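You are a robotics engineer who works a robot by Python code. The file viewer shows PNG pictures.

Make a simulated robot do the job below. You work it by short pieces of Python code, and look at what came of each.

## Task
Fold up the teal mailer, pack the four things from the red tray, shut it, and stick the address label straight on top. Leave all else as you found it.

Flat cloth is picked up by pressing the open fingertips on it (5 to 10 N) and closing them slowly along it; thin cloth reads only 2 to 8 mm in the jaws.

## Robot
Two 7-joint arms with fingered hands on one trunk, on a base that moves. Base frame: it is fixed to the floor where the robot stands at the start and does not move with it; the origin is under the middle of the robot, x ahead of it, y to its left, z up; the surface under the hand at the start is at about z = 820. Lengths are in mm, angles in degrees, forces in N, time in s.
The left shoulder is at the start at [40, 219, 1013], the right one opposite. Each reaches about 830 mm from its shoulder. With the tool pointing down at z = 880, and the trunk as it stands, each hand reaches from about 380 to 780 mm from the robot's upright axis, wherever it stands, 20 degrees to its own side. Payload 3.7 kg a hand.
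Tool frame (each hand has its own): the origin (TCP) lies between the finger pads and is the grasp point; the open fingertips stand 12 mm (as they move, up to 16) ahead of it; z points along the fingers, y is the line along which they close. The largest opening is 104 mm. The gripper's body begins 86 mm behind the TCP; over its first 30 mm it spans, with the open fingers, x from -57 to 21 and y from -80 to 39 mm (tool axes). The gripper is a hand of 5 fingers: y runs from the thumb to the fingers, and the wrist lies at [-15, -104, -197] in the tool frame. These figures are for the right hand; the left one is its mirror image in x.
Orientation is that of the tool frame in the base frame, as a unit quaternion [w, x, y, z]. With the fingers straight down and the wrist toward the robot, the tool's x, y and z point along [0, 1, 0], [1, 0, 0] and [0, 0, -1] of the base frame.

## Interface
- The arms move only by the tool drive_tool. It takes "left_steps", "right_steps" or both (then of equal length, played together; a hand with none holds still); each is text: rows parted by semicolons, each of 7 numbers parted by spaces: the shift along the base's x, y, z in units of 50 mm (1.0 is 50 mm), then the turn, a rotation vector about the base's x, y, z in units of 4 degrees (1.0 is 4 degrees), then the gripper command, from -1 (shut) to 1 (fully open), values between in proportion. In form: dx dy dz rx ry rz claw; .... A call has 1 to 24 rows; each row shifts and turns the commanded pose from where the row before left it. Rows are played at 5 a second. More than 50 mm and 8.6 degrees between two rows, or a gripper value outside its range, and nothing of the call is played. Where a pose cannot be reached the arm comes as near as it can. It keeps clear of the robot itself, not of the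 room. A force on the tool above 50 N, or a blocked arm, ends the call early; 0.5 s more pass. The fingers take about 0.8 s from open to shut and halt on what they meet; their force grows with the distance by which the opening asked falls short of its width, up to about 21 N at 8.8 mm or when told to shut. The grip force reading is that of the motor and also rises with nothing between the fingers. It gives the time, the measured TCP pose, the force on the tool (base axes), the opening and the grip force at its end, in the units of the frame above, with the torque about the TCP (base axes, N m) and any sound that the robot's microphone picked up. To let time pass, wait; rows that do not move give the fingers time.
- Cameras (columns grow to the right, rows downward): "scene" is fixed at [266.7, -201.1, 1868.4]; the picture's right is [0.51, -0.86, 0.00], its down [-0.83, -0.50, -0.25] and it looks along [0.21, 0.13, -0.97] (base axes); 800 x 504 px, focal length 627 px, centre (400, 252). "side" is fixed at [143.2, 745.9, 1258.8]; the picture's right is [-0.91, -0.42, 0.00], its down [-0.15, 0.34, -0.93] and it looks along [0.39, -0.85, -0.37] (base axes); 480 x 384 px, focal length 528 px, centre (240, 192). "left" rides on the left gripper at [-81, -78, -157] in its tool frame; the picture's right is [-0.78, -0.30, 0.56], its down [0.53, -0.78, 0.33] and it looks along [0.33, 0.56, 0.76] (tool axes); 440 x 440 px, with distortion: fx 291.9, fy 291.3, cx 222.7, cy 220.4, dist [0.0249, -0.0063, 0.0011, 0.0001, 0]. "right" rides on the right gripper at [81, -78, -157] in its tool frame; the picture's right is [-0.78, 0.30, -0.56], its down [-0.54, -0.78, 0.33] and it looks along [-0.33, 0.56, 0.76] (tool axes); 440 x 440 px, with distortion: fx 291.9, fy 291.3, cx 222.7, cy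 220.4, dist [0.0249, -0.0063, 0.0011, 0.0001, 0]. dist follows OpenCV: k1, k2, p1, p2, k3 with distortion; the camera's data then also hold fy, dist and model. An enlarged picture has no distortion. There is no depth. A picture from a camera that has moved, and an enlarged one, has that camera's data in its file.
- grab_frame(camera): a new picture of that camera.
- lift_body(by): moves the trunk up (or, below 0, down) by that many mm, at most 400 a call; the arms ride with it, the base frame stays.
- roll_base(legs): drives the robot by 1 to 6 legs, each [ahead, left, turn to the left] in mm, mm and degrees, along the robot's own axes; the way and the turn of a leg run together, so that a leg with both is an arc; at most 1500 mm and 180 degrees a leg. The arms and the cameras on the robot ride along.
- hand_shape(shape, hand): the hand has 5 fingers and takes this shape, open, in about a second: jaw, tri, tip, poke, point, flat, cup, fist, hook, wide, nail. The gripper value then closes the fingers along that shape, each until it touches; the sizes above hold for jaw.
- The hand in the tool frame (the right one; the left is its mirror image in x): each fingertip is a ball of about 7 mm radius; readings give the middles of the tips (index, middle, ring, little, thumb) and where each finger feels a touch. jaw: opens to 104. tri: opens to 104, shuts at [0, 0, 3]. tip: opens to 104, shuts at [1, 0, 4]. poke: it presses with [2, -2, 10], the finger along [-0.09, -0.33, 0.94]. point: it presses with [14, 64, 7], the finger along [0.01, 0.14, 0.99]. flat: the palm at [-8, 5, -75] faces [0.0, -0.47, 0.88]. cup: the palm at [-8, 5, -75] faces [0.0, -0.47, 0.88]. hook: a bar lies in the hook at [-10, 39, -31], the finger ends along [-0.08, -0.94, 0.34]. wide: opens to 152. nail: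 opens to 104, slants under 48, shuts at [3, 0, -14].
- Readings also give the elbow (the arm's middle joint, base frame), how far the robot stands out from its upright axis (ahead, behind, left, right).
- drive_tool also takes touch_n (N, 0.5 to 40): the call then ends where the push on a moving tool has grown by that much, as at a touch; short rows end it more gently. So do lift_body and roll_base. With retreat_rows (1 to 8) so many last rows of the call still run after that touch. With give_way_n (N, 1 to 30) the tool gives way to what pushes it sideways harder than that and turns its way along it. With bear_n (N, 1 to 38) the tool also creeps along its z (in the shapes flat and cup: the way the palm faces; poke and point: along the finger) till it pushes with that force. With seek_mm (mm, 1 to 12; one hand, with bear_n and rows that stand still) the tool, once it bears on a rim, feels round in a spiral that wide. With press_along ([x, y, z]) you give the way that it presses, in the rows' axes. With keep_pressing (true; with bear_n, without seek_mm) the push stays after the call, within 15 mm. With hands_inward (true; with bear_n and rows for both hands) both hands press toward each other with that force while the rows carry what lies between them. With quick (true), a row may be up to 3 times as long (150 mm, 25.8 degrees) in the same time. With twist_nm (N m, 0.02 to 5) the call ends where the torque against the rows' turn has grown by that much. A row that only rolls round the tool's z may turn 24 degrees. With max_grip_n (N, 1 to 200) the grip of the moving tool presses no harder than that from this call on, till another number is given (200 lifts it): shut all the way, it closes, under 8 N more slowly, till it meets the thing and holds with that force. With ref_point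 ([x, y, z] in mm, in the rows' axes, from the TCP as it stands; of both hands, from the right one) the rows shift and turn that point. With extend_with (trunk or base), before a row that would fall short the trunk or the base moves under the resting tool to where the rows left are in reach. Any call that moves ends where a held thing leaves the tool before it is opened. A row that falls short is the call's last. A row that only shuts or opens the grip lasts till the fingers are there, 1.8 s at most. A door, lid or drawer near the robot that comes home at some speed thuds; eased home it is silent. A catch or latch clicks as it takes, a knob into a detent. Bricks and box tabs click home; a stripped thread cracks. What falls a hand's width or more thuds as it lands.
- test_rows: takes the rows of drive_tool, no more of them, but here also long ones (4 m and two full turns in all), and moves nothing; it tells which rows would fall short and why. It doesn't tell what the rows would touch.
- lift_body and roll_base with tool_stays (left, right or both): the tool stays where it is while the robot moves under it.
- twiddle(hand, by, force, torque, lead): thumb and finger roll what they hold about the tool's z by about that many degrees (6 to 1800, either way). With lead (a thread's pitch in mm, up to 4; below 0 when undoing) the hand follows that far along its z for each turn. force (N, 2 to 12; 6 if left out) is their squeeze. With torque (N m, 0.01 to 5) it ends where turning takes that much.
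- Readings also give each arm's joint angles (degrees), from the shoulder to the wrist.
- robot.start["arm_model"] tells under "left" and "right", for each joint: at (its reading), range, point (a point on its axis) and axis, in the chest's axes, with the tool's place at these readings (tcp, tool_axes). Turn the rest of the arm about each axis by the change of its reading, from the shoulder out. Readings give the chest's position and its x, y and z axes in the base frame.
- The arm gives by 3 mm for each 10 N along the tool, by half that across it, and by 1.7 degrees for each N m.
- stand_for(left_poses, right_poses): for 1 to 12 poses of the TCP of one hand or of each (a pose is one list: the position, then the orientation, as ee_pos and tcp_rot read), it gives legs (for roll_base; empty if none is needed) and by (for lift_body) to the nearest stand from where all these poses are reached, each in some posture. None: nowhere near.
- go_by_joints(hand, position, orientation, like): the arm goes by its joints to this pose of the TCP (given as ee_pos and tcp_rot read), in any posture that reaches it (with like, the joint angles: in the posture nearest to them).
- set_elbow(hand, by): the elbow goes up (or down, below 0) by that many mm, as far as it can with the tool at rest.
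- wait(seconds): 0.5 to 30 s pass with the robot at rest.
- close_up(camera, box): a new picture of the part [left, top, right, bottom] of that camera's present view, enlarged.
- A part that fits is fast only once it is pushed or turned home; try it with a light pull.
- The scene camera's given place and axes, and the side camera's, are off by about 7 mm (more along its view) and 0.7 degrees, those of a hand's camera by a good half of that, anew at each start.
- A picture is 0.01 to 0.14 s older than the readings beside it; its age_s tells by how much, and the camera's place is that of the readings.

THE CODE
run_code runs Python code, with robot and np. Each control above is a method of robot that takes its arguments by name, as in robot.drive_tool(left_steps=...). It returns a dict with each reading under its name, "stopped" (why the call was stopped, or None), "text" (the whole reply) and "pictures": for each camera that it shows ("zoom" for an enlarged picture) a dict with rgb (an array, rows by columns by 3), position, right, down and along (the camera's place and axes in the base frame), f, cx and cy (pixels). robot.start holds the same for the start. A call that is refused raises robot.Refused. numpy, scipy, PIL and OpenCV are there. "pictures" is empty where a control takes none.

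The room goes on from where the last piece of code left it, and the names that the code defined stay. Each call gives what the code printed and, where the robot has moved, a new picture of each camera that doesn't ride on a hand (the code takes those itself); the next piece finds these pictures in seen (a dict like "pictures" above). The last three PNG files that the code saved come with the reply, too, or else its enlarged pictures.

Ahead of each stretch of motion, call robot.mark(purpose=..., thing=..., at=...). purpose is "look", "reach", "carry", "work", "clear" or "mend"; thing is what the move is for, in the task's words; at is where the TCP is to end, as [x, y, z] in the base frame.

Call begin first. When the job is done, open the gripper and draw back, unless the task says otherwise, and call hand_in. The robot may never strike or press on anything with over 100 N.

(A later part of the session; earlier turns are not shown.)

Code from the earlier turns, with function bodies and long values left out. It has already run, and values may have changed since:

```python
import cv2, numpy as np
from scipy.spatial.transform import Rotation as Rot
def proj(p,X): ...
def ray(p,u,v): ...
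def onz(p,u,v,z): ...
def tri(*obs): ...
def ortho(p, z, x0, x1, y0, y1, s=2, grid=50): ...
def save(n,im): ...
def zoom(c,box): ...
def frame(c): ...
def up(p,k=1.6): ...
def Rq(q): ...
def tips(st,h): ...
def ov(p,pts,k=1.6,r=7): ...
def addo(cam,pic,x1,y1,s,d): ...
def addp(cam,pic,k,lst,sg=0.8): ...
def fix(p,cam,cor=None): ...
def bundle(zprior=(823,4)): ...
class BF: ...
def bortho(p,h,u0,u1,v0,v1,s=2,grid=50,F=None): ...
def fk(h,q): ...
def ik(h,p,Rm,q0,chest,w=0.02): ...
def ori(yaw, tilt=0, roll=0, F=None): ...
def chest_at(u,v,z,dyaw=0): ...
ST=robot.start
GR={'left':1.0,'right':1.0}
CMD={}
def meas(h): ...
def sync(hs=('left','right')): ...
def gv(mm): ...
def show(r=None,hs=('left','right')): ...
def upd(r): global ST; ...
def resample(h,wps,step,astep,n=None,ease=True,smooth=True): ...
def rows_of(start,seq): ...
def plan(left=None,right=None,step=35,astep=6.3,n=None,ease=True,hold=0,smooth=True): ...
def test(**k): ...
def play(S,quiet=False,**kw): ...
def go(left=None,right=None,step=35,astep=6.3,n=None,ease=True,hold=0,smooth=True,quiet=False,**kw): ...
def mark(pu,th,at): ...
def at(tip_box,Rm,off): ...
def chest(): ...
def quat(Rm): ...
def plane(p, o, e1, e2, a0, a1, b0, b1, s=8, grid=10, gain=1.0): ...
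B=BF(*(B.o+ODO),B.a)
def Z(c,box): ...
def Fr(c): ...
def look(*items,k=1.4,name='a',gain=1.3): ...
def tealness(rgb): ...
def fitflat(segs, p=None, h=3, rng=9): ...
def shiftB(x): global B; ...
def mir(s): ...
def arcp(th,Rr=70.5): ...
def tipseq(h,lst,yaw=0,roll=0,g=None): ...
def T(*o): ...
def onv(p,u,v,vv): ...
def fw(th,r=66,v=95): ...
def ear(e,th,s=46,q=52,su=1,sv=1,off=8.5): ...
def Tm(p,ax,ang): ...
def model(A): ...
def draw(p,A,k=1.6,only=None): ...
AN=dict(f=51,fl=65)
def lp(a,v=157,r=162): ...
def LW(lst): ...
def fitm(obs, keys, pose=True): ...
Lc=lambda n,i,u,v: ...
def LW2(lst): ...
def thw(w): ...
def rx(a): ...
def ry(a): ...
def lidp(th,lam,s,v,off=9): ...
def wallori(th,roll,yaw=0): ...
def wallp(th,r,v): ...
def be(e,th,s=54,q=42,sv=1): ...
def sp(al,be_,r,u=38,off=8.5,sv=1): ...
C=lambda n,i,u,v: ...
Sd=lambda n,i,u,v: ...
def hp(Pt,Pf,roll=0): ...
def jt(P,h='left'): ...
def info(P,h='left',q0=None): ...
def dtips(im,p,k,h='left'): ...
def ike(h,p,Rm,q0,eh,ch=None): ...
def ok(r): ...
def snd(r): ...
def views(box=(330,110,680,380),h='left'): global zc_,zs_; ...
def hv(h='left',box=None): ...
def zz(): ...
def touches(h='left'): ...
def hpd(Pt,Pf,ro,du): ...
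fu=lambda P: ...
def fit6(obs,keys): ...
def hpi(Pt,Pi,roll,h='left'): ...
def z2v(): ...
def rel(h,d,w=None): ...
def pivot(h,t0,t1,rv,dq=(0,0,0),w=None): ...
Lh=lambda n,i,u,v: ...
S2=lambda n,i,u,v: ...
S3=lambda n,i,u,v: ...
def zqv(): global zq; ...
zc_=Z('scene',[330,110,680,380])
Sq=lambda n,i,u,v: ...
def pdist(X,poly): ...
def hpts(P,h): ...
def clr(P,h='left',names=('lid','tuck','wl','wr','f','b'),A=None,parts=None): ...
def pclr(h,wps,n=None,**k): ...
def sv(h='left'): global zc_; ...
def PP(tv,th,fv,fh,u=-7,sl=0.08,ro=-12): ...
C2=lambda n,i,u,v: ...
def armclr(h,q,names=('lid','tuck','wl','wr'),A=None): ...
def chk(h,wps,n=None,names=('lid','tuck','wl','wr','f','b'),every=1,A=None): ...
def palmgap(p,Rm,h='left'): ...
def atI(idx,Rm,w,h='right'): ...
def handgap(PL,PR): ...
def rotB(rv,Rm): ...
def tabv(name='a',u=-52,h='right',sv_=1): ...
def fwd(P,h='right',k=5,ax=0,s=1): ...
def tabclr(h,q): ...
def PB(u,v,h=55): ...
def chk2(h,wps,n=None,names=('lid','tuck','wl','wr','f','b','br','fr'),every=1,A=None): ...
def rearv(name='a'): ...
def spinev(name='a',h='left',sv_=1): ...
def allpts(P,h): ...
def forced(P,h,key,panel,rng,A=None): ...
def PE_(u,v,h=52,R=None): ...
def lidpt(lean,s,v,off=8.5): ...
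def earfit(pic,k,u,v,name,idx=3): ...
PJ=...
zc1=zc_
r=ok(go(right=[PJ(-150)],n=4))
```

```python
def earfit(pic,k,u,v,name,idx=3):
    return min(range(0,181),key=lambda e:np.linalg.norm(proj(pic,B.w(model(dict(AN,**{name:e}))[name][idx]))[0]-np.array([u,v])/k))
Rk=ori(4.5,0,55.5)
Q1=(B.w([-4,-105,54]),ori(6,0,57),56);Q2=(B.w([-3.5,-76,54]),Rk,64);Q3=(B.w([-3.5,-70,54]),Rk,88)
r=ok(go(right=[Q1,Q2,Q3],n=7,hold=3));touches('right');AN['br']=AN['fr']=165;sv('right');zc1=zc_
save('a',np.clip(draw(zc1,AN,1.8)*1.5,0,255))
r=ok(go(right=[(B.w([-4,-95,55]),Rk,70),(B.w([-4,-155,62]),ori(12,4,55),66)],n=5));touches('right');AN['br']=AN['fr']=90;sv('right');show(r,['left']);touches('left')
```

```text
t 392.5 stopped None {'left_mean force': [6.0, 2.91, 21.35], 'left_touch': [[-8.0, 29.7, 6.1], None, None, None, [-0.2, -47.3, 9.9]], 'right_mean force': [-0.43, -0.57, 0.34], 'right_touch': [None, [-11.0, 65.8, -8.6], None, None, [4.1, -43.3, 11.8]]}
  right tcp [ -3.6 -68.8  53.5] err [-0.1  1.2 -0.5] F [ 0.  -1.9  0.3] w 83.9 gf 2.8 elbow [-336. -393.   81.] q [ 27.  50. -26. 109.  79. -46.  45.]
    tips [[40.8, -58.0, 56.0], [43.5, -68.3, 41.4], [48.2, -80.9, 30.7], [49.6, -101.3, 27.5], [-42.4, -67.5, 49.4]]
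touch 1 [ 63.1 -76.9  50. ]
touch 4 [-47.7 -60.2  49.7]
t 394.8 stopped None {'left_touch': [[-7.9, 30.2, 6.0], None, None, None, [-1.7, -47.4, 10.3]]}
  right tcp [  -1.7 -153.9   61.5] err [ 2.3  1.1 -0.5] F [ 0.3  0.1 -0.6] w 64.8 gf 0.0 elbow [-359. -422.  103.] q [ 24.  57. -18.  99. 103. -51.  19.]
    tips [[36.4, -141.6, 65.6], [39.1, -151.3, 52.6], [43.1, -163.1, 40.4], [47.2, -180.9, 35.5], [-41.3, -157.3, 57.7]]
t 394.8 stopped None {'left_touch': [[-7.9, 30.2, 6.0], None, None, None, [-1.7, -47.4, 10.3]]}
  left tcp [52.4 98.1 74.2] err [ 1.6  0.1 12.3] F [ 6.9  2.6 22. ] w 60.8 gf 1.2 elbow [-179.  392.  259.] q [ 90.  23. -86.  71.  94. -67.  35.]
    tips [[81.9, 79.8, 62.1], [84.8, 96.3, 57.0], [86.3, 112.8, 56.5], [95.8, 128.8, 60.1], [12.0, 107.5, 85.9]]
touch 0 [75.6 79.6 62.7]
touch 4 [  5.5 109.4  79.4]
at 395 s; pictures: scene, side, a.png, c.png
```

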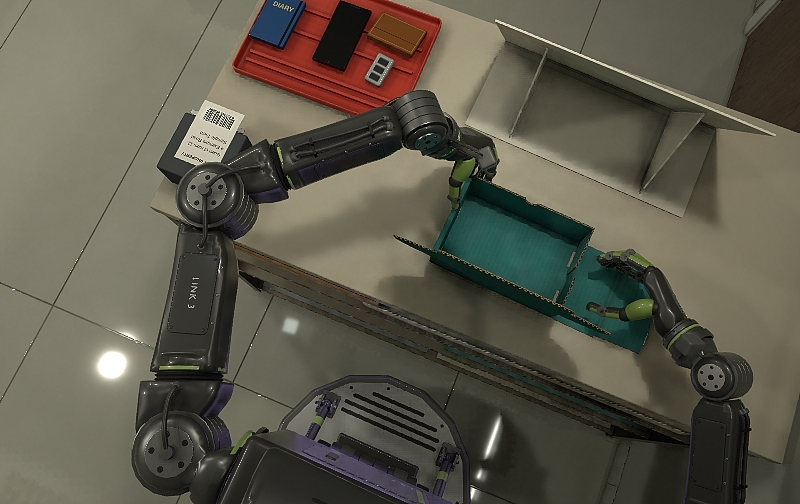

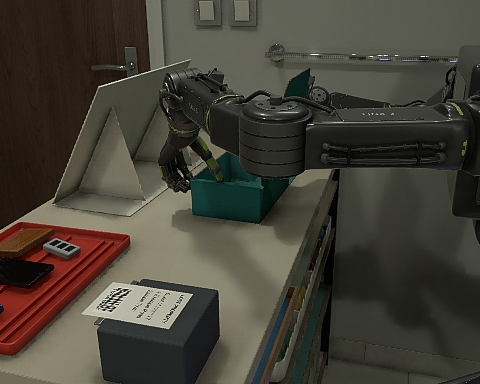

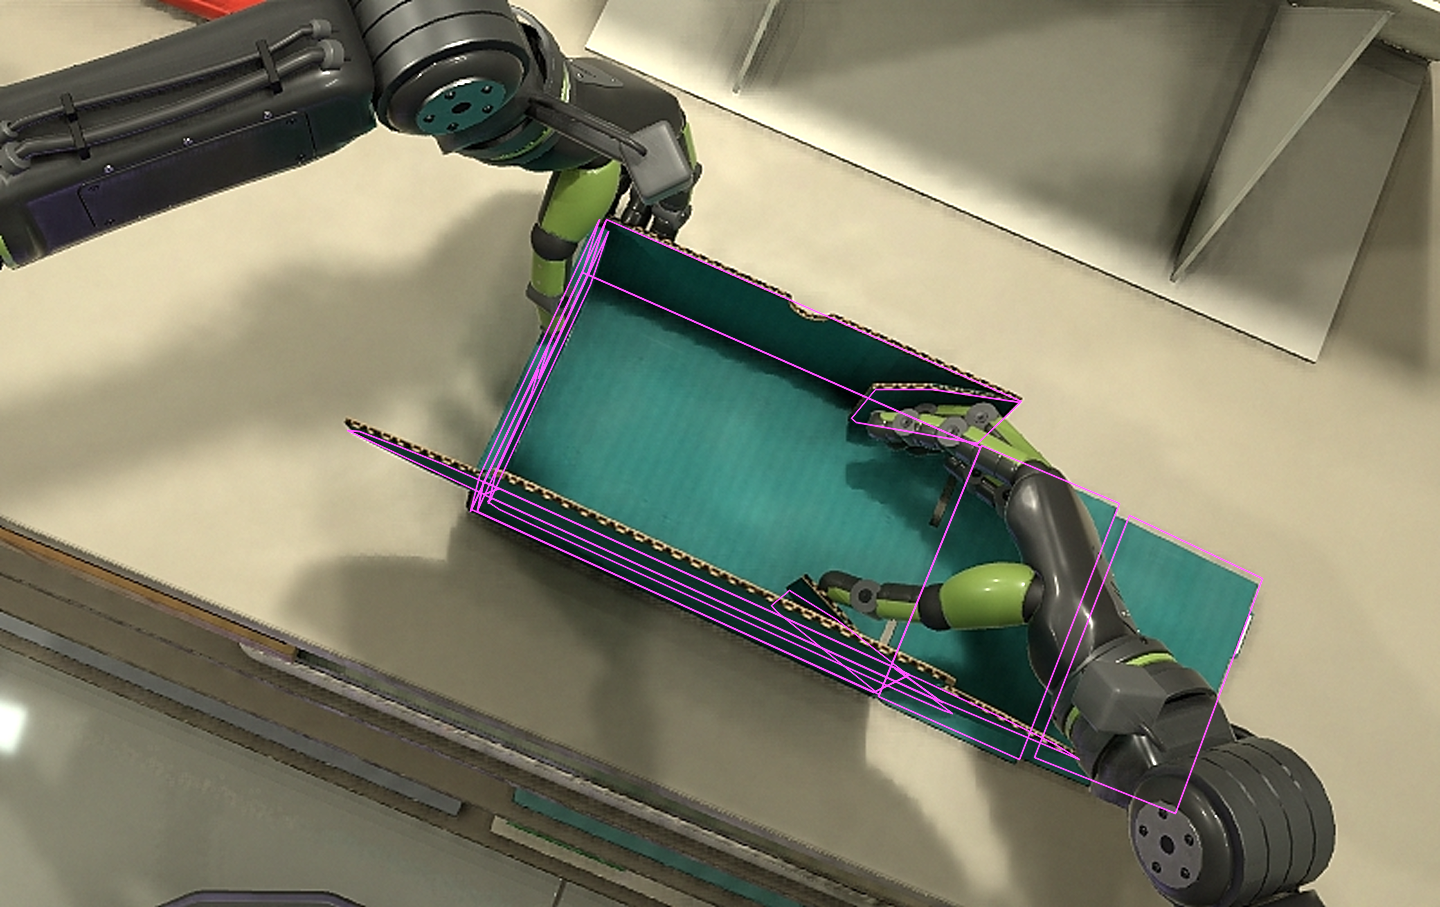

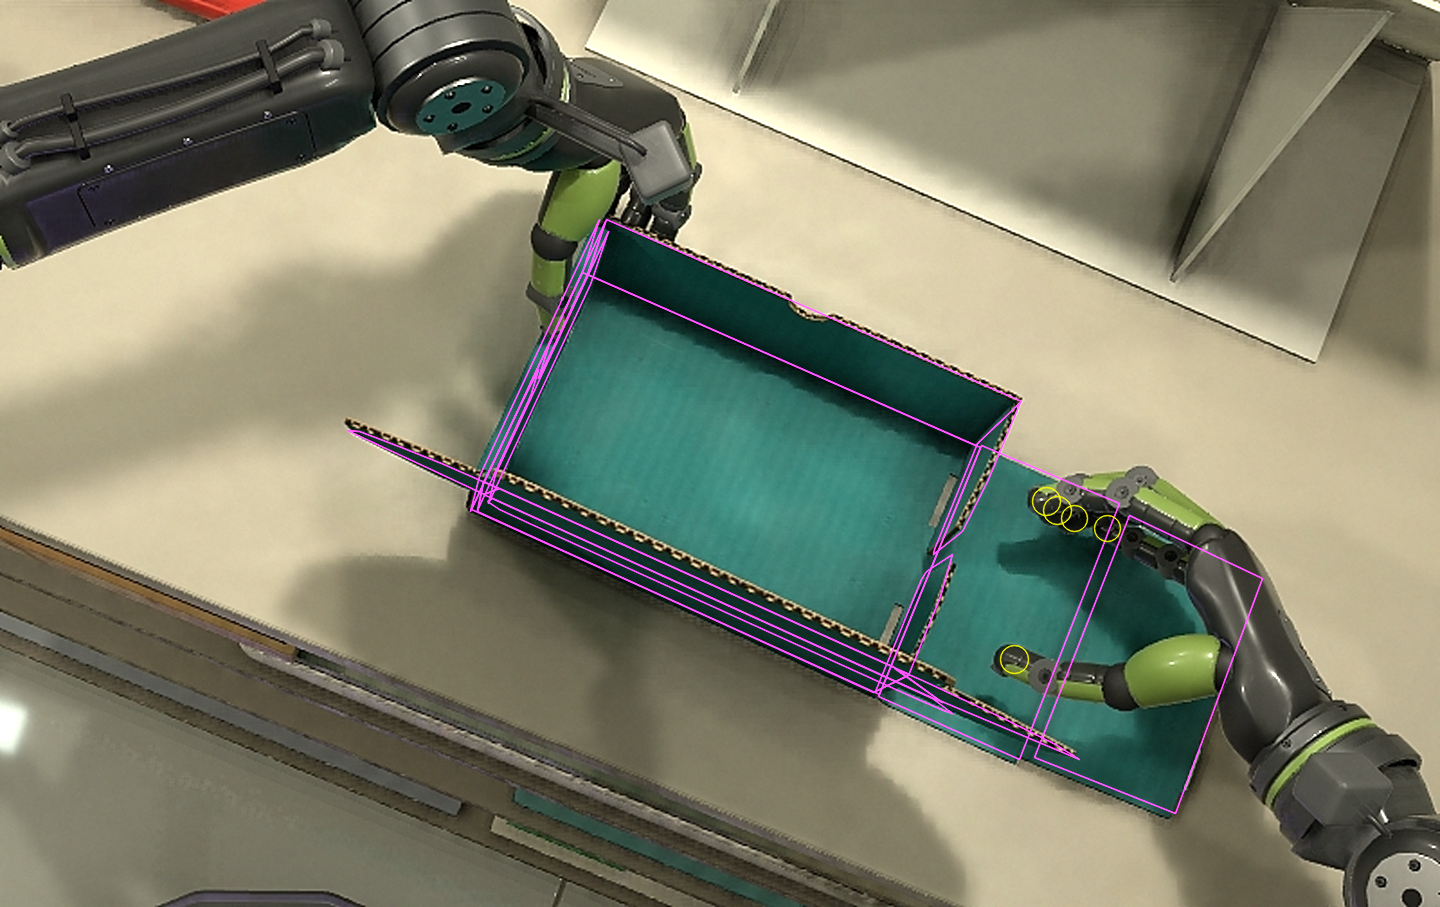

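```python
AN['br']=88;AN['fr']=90;AN['b']=89;AN['lid']=-14
def atT(T,Rm,w): return (B.w(T)-Rm@np.array([0,-(w/2+7),2.6]),Rm,w)
def c1p(c,rho=20,u=-8,off=8.5): f=np.radians(90+c);return (u,-(113.8+rho*np.cos(f)+off*np.sin(f)),77+rho*np.sin(f)-off*np.cos(f))
Rs_=ori(76,55,0)
wa=[(B.w([-2,-215,88]),ori(45,30,32),90),atT((-8,-288,40),Rs_,104),atT((-8,-286,11),Rs_,104)]
wb=[atT((-8,-262,11),Rs_,104)]+[atT(sp(a,0,r_,-8,8.5,-1),R_,104) for a,r_,R_ in((12,64,Rs_),(24,60,Rs_),(40,50,ori(78,54,0)),(60,34,ori(82,52,0)),(78,20,ori(85,49,0)),(90,13,ori(88,46,0)))]
wc=[atT(c1p(c),ori(90,t,3),104) for c,t in((30,44),(60,42),(90,38),(105,35))]
chk2('right',wa+wb+wc,names=('wr','lid','tuck','f'),every=2)
print(clr(wa[-1],'right',parts=('thumb',)),clr(wa[-1],'right',parts=('wrist','cam','strut','palm')))
test(right=wa+wb+wc)
```

```text
0 [  -4. -163.   66.] [(36, 'fing', 'table'), (46, 'fing', 'f')] ((135, 'wr'), [-365, -461, 104]) (101, [-85, -396, 162]) [23, 57, -16, 99, 104, -52, 15] e0
2 [  -3. -180.   75.] [(52, 'fing', 'table'), (56, 'fing', 'f')] ((152, 'wr'), [-367, -462, 104]) (105, [-85, -413, 170]) [23, 57, -13, 97, 107, -55, 4] e0
4 [  -3. -196.   82.] [(59, 'thumb', 'table'), (68, 'fing', 'f')] ((168, 'wr'), [-368, -461, 103]) (109, [-85, -430, 176]) [22, 57, -10, 95, 110, -58, -6] e0
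6 [  -2. -210.   87.] [(58, 'thumb', 'table'), (80, 'fing', 'f')] ((184, 'wr'), [-367, -460, 101]) (111, [-85, -446, 180]) [22, 56, -7, 93, 112, -61, -18] e0
8 [  -2. -224.   88.] [(52, 'thumb', 'table'), (91, 'fing', 'f')] ((203, 'wr'), [-364, -452, 89]) (100, [-83, -465, 170]) [22, 53, -3, 89, 116, -65, -31] e0
10 [  -1. -237.   89.] [(46, 'thumb', 'table'), (100, 'wrist', 'table')] ((221, 'wr'), [-356, -440, 78]) (84, [-76, -488, 154]) [23, 50, 0, 82, 121, -72, -46] e0
12 [  -1. -250.   90.] [(39, 'thumb', 'table'), (89, 'wrist', 'table')] ((232, 'wr'), [-340, -428, 72]) (69, [-66, -509, 137]) [26, 47, 2, 74, 124, -81, -60] e0
14 [  -0. -257.   90.] [(34, 'thumb', 'table'), (75, 'wrist', 'table')] ((232, 'wr'), [-320, -418, 72]) (57, [-51, -523, 123]) [30, 44, 3, 66, 126, -90, -73] e0
16 [  -0. -247.   61.] [(4, 'thumb', 'table'), (41, 'wrist', 'table')] ((225, 'wr'), [-315, -405, 62]) (33, [-44, -515, 88]) [30, 41, 2, 62, 126, -93, -81] e0
18 [  -0. -214.  105.] [(48, 'thumb', 'table'), (84, 'fing', 'wr')] ((202, 'wr'), [-316, -405, 61]) (56, [-42, -483, 133]) [30, 41, 2, 73, 126, -87, -73] e0
20 [  -2. -170.  140.] [(81, 'palm', 'wr'), (83, 'thumb', 'wr')] ((167, 'wr'), [-298, -399, 68]) (73, [-28, -440, 175]) [34, 40, -2, 79, 124, -84, -65] e0
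22 [  -4. -119.  146.] [(63, 'thumb', 'wr'), (69, 'palm', 'wr')] ((126, 'wr'), [-278, -385, 70]) (73, [-12, -389, 193]) [38, 37, -8, 83, 121, -83, -61] e0
24 [ -6. -77. 141.] [(50, 'cam', 'wr'), (59, 'thumb', 'wr')] ((90, 'wr'), [-255, -369, 79]) (71, [8, -343, 206]) [43, 33, -14, 82, 117, -84, -58] e0
26 [ -6. -50. 126.] [(23, 'cam', 'wr'), (57, 'thumb', 'lid')] ((65, 'wr'), [-241, -360, 85]) (72, [17, -307, 213]) [47, 32, -20, 83, 112, -83, -55] e0
27 [ -6. -45. 116.] [(15, 'cam', 'wr'), (57, 'thumb', 'lid')] ((58, 'wr'), [-238, -359, 88]) (74, [18, -296, 217]) [48, 32, -22, 83, 109, -84, -54] e0
[(4, 'thumb', 'table'), (173, 'thumb', 'wr'), (178, 'thumb', 'b')] [(41, 'wrist', 'table'), (63, 'cam', 'table'), (77, 'strut', 'table')]
28 rows: every row is in reach
right fingertips at the last pose, as now bent (base frame): [[577.0, -248.0, 954.0], [594.0, -246.0, 953.0], [611.0, -246.0, 956.0], [626.0, -250.0, 966.0], [587.0, -313.0, 909.0]]
at 395 s; pictures: scene, side
```

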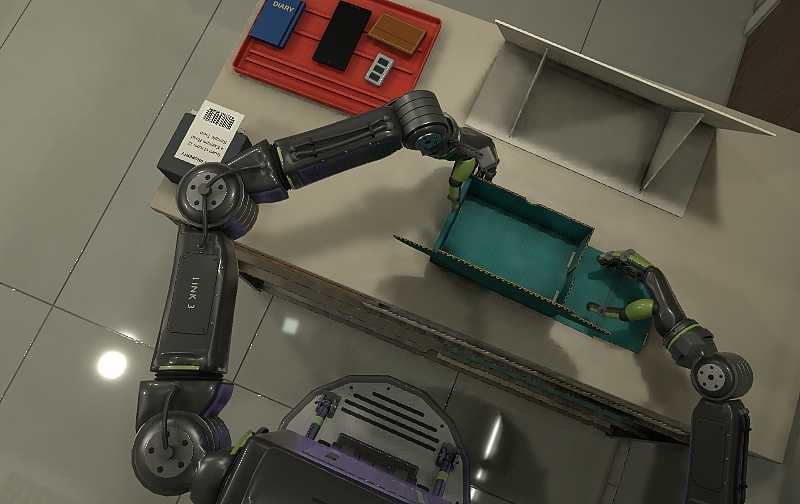

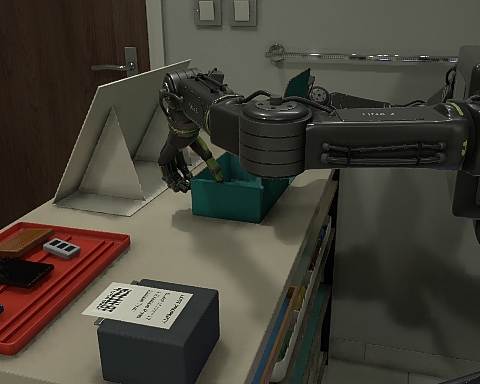

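```python
Rs_=ori(54,55,0)
wa=[(B.w([4,-205,85]),ori(34,28,30),90),atT((-8,-280,46),ori(51,51,4),104),atT((-8,-287,26),Rs_,104),atT((-8,-284,11),Rs_,104)]
chk2('right',wa,names=('wr','lid','tuck','f','ir'),every=2)
def boxtip(P,deg):
    Rr_=Rot.from_rotvec(np.radians(-deg)*B.R[:,0]).as_matrix();o=B.w([0,115.3,0]);return (o+Rr_@(P[0]-o),Rr_@P[1],P[2])
LP=(CMD['left'][0].copy(),CMD['left'][1].copy(),(GR['left']+1)*52)
LT=boxtip(LP,5.2);LT=(LT[0]+B.R@np.array([0,1.2,0]),LT[1],LT[2])
robot.mark(purpose='reach',thing='right side flap of the teal mailer',at=wa[-1][0].round(0).tolist())
S=plan(right=wa,n=14);S['left']=[(LP[0],LP[1],GR['left'])]*8+plan(left=[LT],n=6)['left']
r=ok(play(S));touches('left');touches('right');hv('right');sv('right')
```

```text
0 [  -3. -162.   66.] [(30, 'fing', 'ir'), (37, 'fing', 'table')] ((130, 'wr'), [-367, -462, 106]) (103, [-88, -392, 164]) [23, 58, -17, 100, 102, -51, 16] e0
2 [  -1. -176.   74.] [(46, 'fing', 'ir'), (50, 'thumb', 'ir')] ((139, 'wr'), [-373, -467, 110]) (112, [-94, -401, 174]) [22, 59, -14, 101, 102, -50, 9] e0
4 [   2. -193.   81.] [(49, 'thumb', 'ir'), (56, 'thumb', 'table')] ((149, 'wr'), [-381, -471, 113]) (121, [-102, -411, 183]) [19, 60, -11, 102, 103, -49, 0] e0
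6 [   5. -211.   86.] [(45, 'thumb', 'ir'), (53, 'thumb', 'table')] ((164, 'wr'), [-390, -469, 106]) (120, [-110, -425, 181]) [15, 59, -5, 101, 105, -48, -14] e0
8 [  11. -229.   90.] [(39, 'thumb', 'ir'), (48, 'thumb', 'table')] ((187, 'wr'), [-393, -454, 81]) (103, [-112, -448, 165]) [12, 54, 3, 98, 110, -51, -33] e0
10 [  16. -244.   93.] [(33, 'thumb', 'ir'), (43, 'thumb', 'table')] ((208, 'wr'), [-390, -438, 61]) (85, [-111, -469, 149]) [12, 49, 8, 93, 115, -56, -50] e0
12 [  16. -256.   93.] [(30, 'thumb', 'ir'), (38, 'thumb', 'table')] ((224, 'wr'), [-384, -424, 47]) (69, [-111, -486, 132]) [13, 45, 12, 89, 119, -62, -63] e0
14 [  11. -258.   61.] [(4, 'thumb', 'table'), (7, 'thumb', 'ir')] ((234, 'wr'), [-385, -406, 29]) (33, [-111, -494, 88]) [12, 40, 14, 83, 122, -67, -75] e0
t 398.1 stopped None {'left_touch': [None, None, None, None, [-6.5, -45.5, 10.1]]}
  right tcp [  10.8 -258.4   61.4] err [ 0.1 -0.   0.6] F [-0.1  0.5  0.6] w 97.2 gf 0.1 elbow [-385. -371.   28.] q [ 12.  40.  14.  83. 122. -68. -75.]
    tips [[26.9, -226.4, 108.8], [41.2, -235.6, 108.7], [53.2, -246.9, 110.9], [55.0, -271.1, 118.2], [-8.8, -285.5, 11.3]]
  left tcp [ 53.7 104.5  73.5] err [ 2.9 -0.4 10.2] F [ 4.4  1.  17.8] w 61.2 gf 0.7 elbow [-191.  407.  249.] q [ 87.  26. -84.  73.  96. -64.  33.]
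    tips [[83.4, 85.3, 63.3], [86.3, 101.4, 56.7], [87.6, 117.8, 54.7], [97.0, 134.1, 56.9], [11.1, 112.4, 84.8]]
touch 4 [  7.5 111.1  79.1]
at 399 s; pictures: scene, side, a.png, c.png
```

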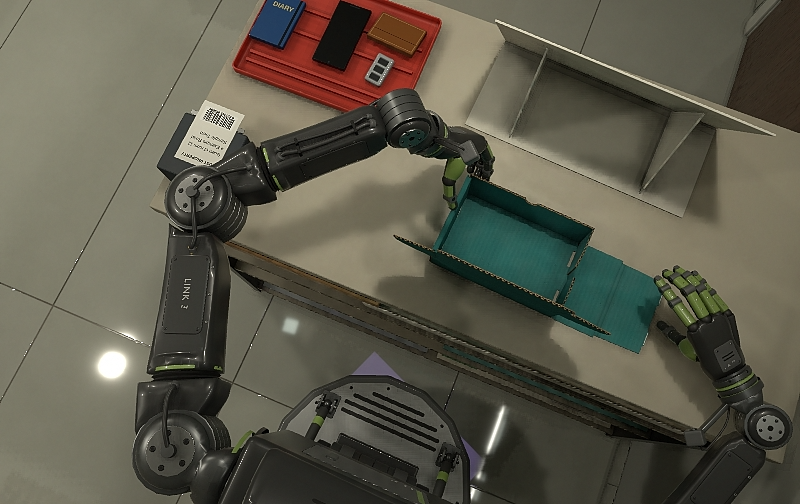

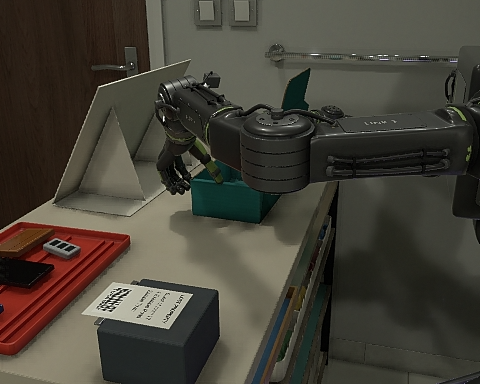

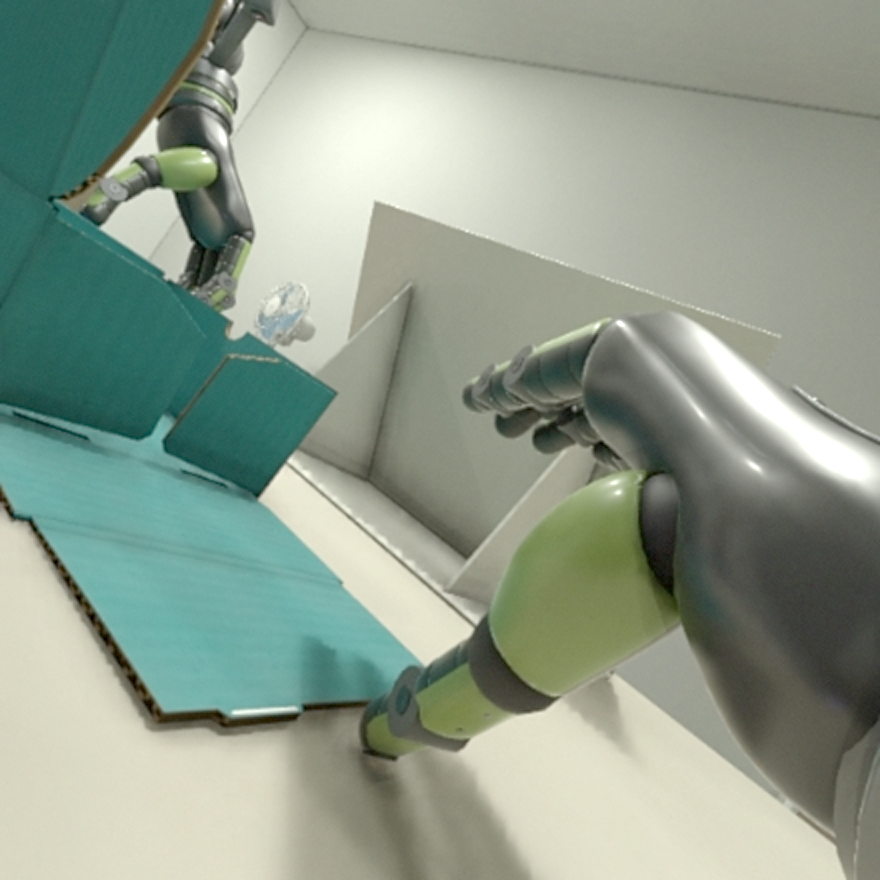

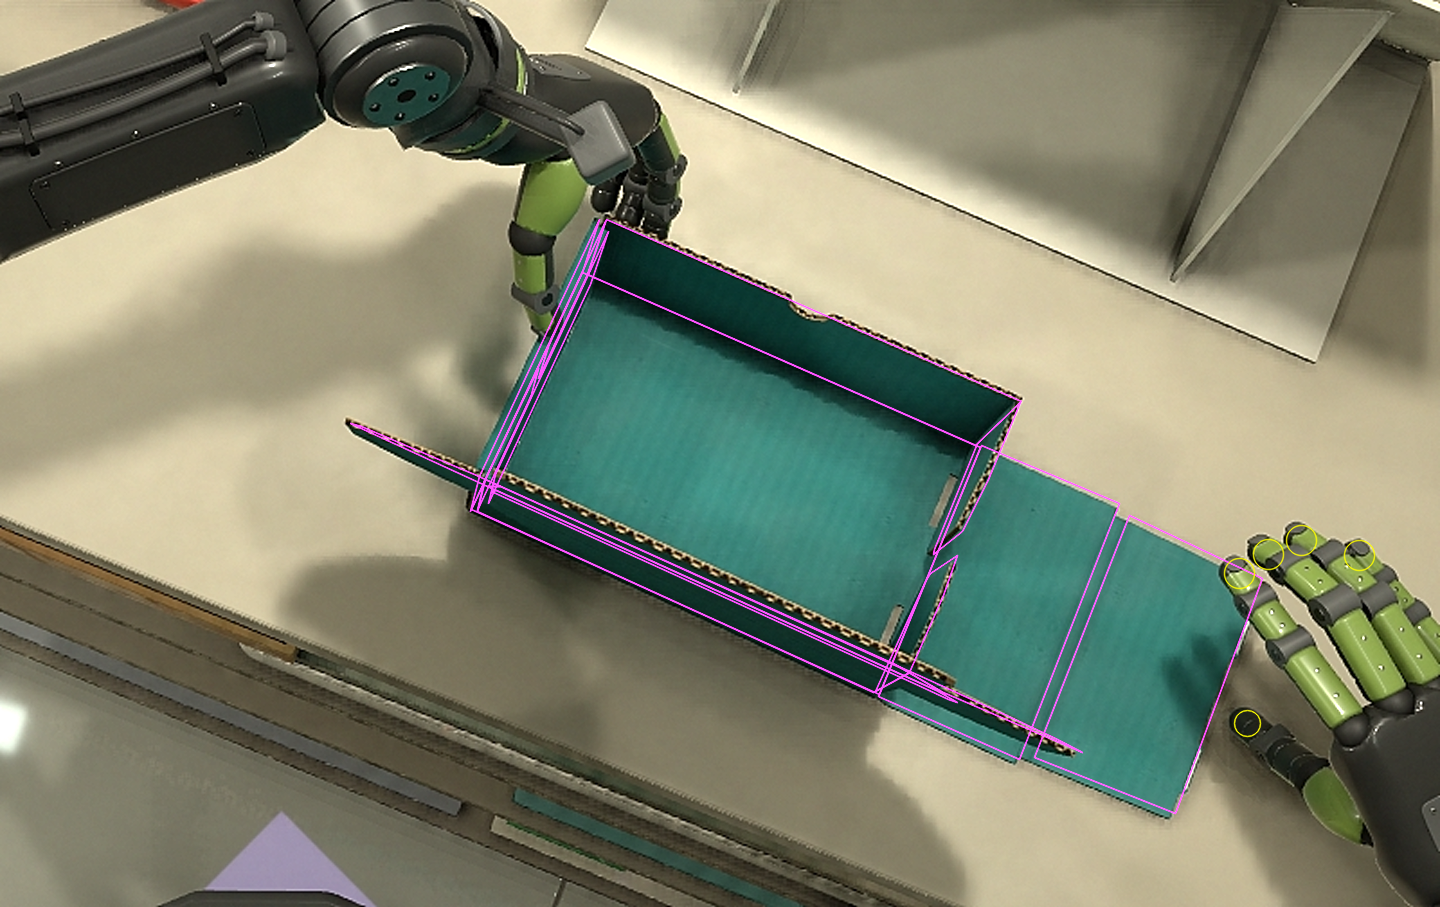

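```python
robot.mark(purpose='work',thing='teal mailer',at=rel('left',(0,7,-1))[0].round(0).tolist())
r=ok(go(left=[rel('left',(0,7,-1))],n=3,hold=1));touches('left');pr=hv('right');sv('right')
print(proj(pr,B.w([[-66,-269,h_] for h_ in(1.5,10,20,30)]))*2)
```

```text
t 400.8 stopped None {}
  left tcp [ 51.5 113.   61.6] err [ 0.7  1.1 -0.7] F [-1.6  0.1  0. ] w 61.2 gf 0.0 elbow [-196.  419.  239.] q [ 86.  28. -84.  76.  95. -62.  33.]
    tips [[83.4, 92.9, 50.9], [86.8, 108.9, 44.8], [93.1, 123.4, 41.3], [102.5, 140.8, 44.8], [15.1, 126.1, 68.6]]
[[166.1 737.9]
 [189.7 702.9]
 [217.3 662.1]
 [244.6 621.7]]
at 402 s; pictures: scene, side, a.png, c.png
```

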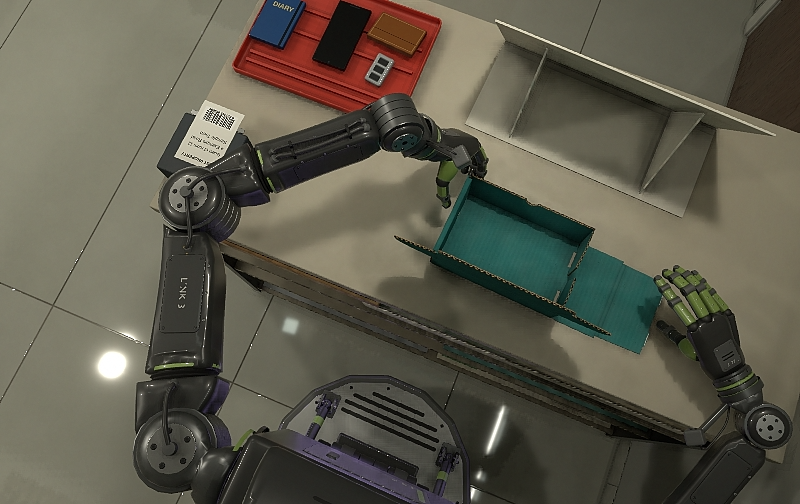

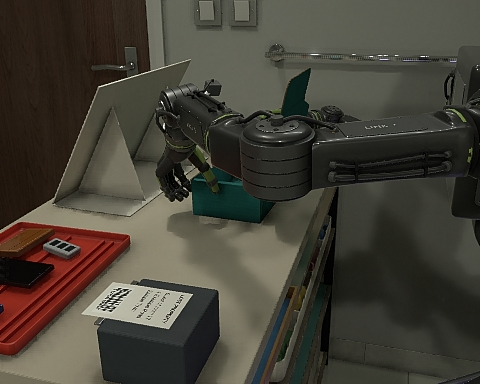

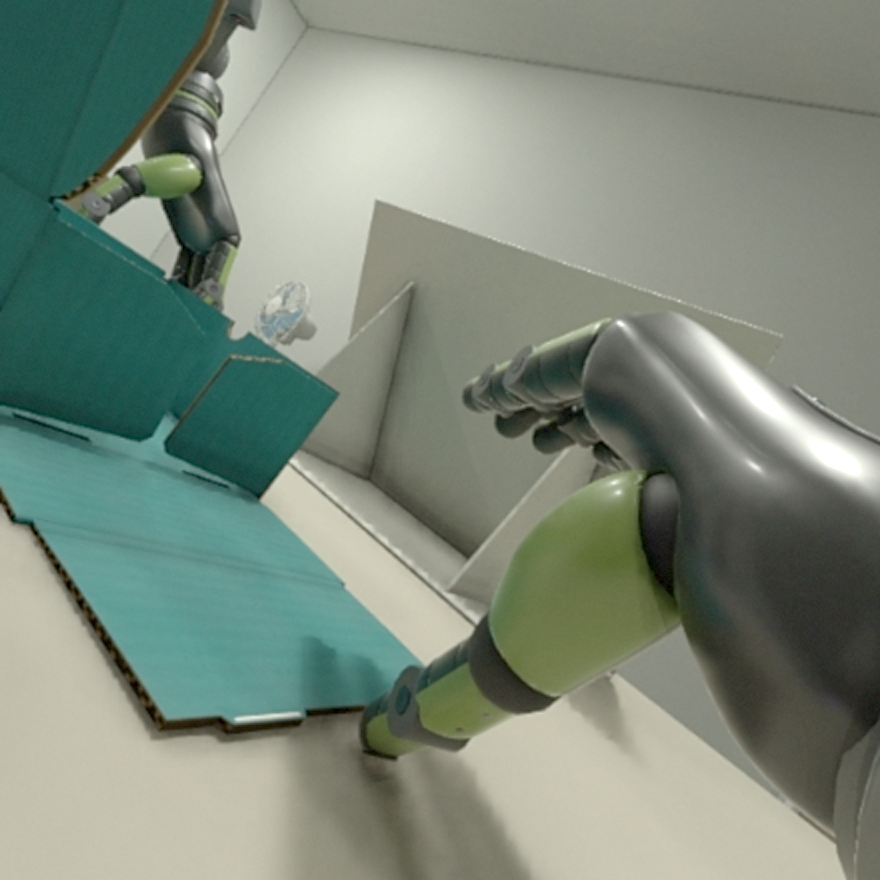

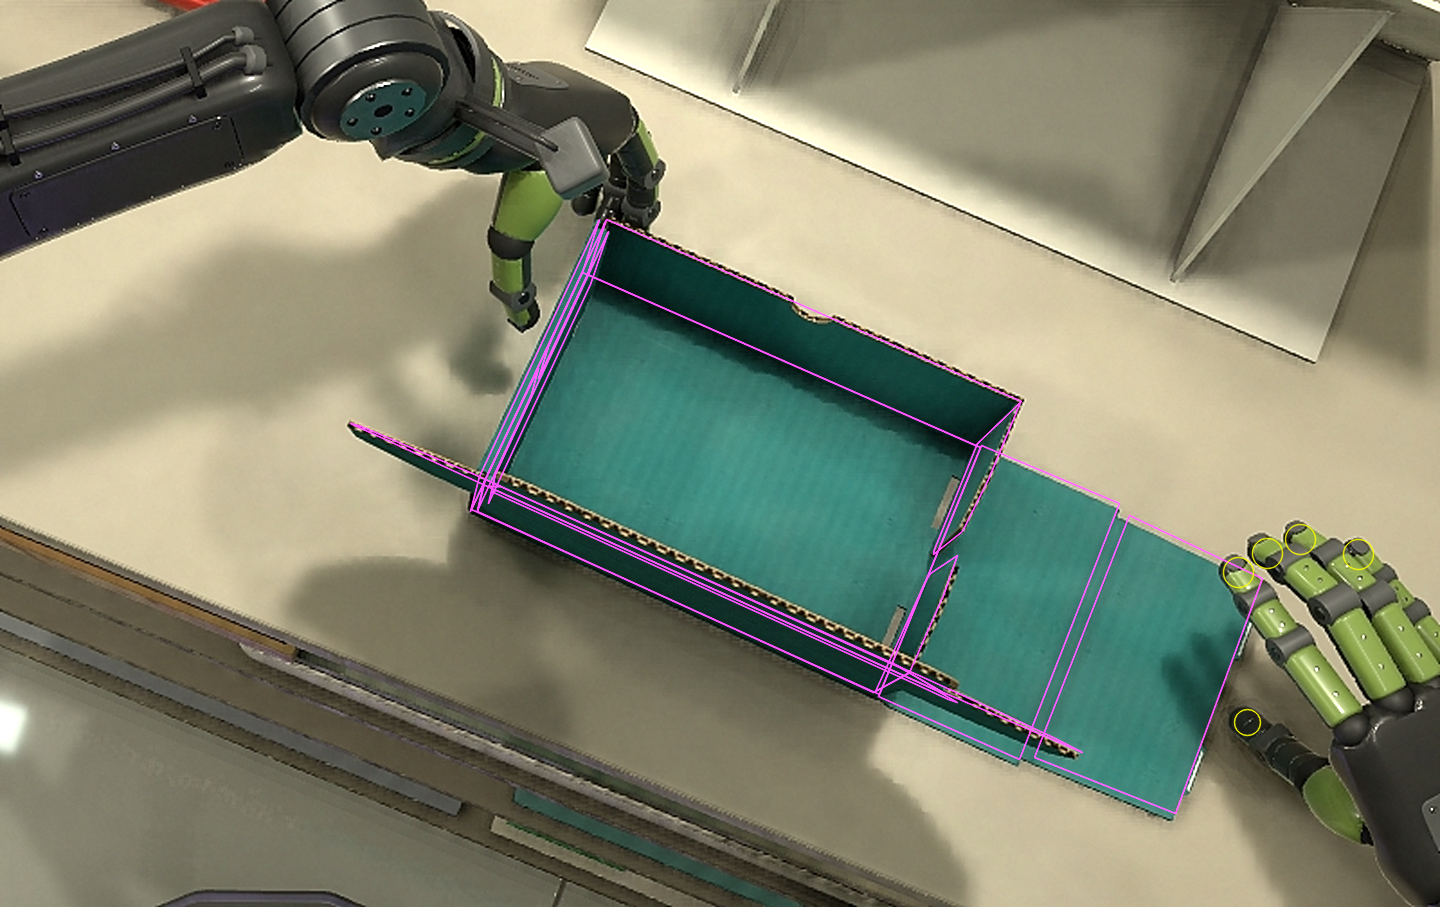

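```python
shiftB([0,-0.7,0])
RP=ori(-92,4,-8)
p,Rc=CMD['left']
wl_=[(p+B.R@np.array([4,0,30]),Rc,66),(B.w([30,112,108]),ori(-50,-8,-17),56),(B.w([-4,111,100]),ori(-84,2,-10),40),(B.w([-8,111,60]),RP,34)]
chk2('left',wl_,names=('wl','lid','f','il','ol'),every=2)
robot.mark(purpose='reach',thing='left wall of the teal mailer',at=wl_[-1][0].round(0).tolist())
r=ok(go(left=wl_,n=14,quiet=True))
r=ok(go(left=[(B.w([-8,110.8,60]),RP,0)],n=3,hold=1,max_grip_n=200));touches('left');sv()
```

```text
0 [ 54. 113.  87.] [(4, 'fing', 'f'), (11, 'fing', 'ol')] ((113, 'wl'), [-159, 367, 253]) (208, [57, 170, 280]) [88, 27, -83, 74, 96, -65, 33] e0
2 [ 53. 113.  98.] [(7, 'fing', 'f'), (11, 'fing', 'ol')] ((120, 'wl'), [-157, 363, 256]) (211, [62, 170, 291]) [89, 26, -82, 72, 99, -67, 25] e0
4 [ 47. 112. 104.] [(6, 'fing', 'f'), (11, 'fing', 'il')] ((123, 'wl'), [-156, 360, 256]) (211, [64, 170, 298]) [89, 26, -80, 71, 101, -69, 15] e0
6 [ 37. 112. 107.] [(8, 'fing', 'f'), (9, 'fing', 'ol')] ((123, 'wl'), [-155, 358, 255]) (210, [63, 167, 303]) [89, 25, -79, 71, 103, -71, 4] e0
8 [ 26. 112. 108.] [(11, 'fing', 'f'), (11, 'fing', 'il')] ((121, 'wl'), [-155, 358, 251]) (206, [61, 166, 303]) [88, 25, -77, 72, 105, -73, -7] e0
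10 [ 14. 111. 107.] [(16, 'fing', 'il'), (20, 'fing', 'ol')] ((119, 'wl'), [-157, 363, 242]) (198, [57, 170, 299]) [86, 26, -75, 73, 107, -74, -19] e0
12 [  3. 111. 104.] [(18, 'fing', 'il'), (23, 'fing', 'ol')] ((115, 'wl'), [-159, 365, 234]) (190, [55, 172, 293]) [84, 27, -73, 74, 109, -76, -29] e0
14 [ -4. 111. 100.] [(18, 'fing', 'il'), (22, 'thumb', 'ol')] ((112, 'wl'), [-159, 364, 228]) (183, [56, 173, 287]) [83, 26, -72, 74, 111, -78, -38] e0
16 [ -8. 111.  60.] [(12, 'fing', 'il'), (12, 'thumb', 'ol')] ((96, 'wl'), [-161, 361, 204]) (159, [60, 173, 246]) [78, 26, -71, 73, 111, -77, -48] e0
t 406.6 stopped None {'left_touch': [[-5.9, 6.7, 3.1], [10.5, 5.0, 2.6], [27.8, 4.4, -0.2], None, [0.0, -2.8, 0.1]]}
  left tcp [ -7.5 111.3  60.2] err [0.5 0.5 0.2] F [-0.8 -0.2 -0.9] w 10.4 gf 20.9 elbow [-195.  409.  203.] q [ 78.  26. -71.  73. 112. -78. -48.]
    tips [[-13.9, 100.5, 59.1], [2.3, 99.4, 56.5], [19.3, 101.7, 55.7], [36.9, 100.4, 66.0], [-8.5, 118.9, 58.7]]
touch 0 [-13.9 104.6  58.5]
touch 1 [  2.4 105.8  56.5]
touch 2 [ 19.9 106.   56.7]
touch 4 [ -7.4 114.1  59.9]
at 407 s; pictures: scene, side, c.png
```

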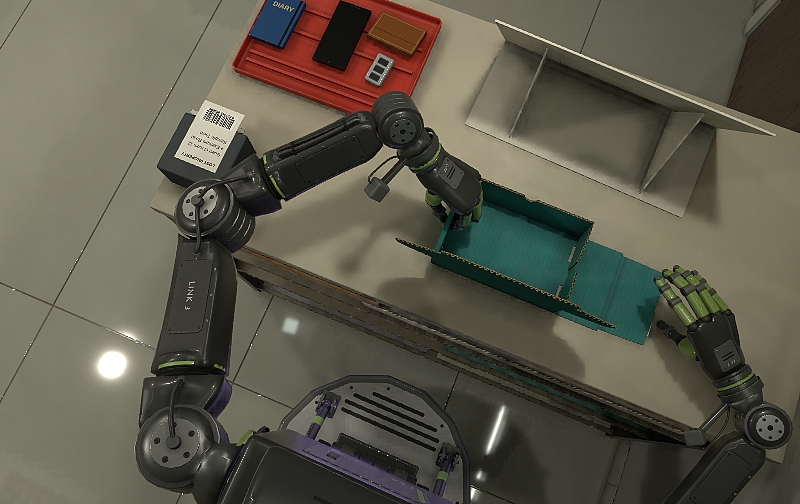

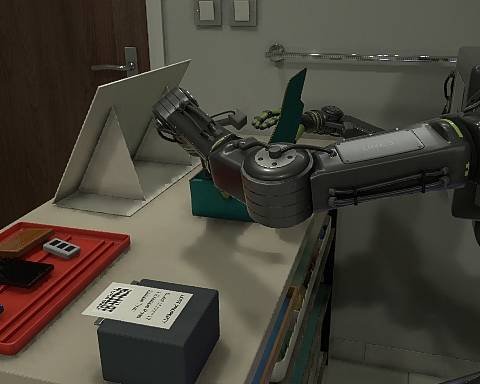

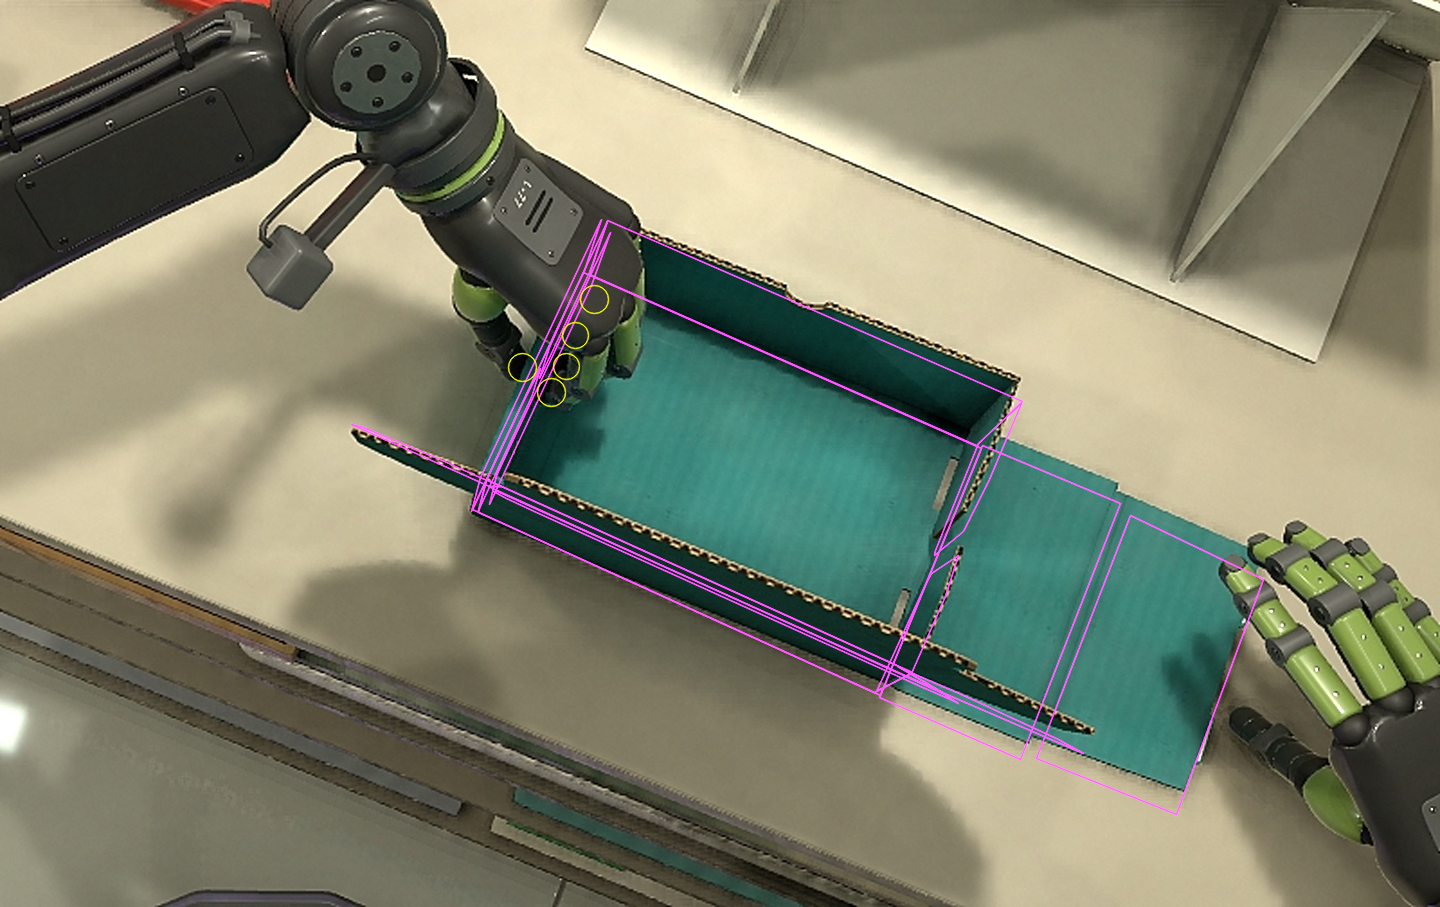

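```python
shiftB([3.4,0.2,1.8])
LP=rel('left',(0,1,-7),0)
LT=boxtip(LP,6);LT=(LT[0]+B.R@np.array([0,2,0]),LT[1],0)
robot.mark(purpose='work',thing='teal mailer',at=LT[0].round(0).tolist())
r=ok(go(left=[LP,LT],n=6,hold=1,smooth=False));touches('left');pr=hv('right');sv('right')
print(proj(pr,B.w([[-66,-269,h_] for h_ in(1.5,10,20,30)]))*2)
```

```text
t 408.3 stopped None {'left_touch': [[-7.3, 6.8, 2.6], [9.8, 5.3, 2.2], [27.7, 3.7, -0.6], [42.1, 3.8, -12.8], [-0.6, -2.9, 0.7]]}
  left tcp [ -6.8 117.6  59.2] err [ 1.1 -1.8  6.1] F [-0.1 -2.1  8.1] w 9.5 gf 21.2 elbow [-196.  431.  193.] q [ 74.  29. -68.  73. 115. -76. -53.]
    tips [[-14.5, 106.5, 59.1], [2.6, 105.1, 56.9], [19.6, 106.7, 56.0], [36.6, 107.9, 67.7], [-7.5, 125.1, 56.9]]
touch 0 [-14.8 111.1  58.9]
touch 1 [  2.3 111.3  56.7]
touch 2 [ 20.4 111.9  56.7]
touch 3 [ 36.5 112.8  66.6]
touch 4 [ -7.3 120.4  58.1]
[[217.2 740.6]
 [239.  708. ]
 [264.6 669.9]
 [289.9 632.1]]
at 409 s; pictures: scene, side, a.png, c.png
```

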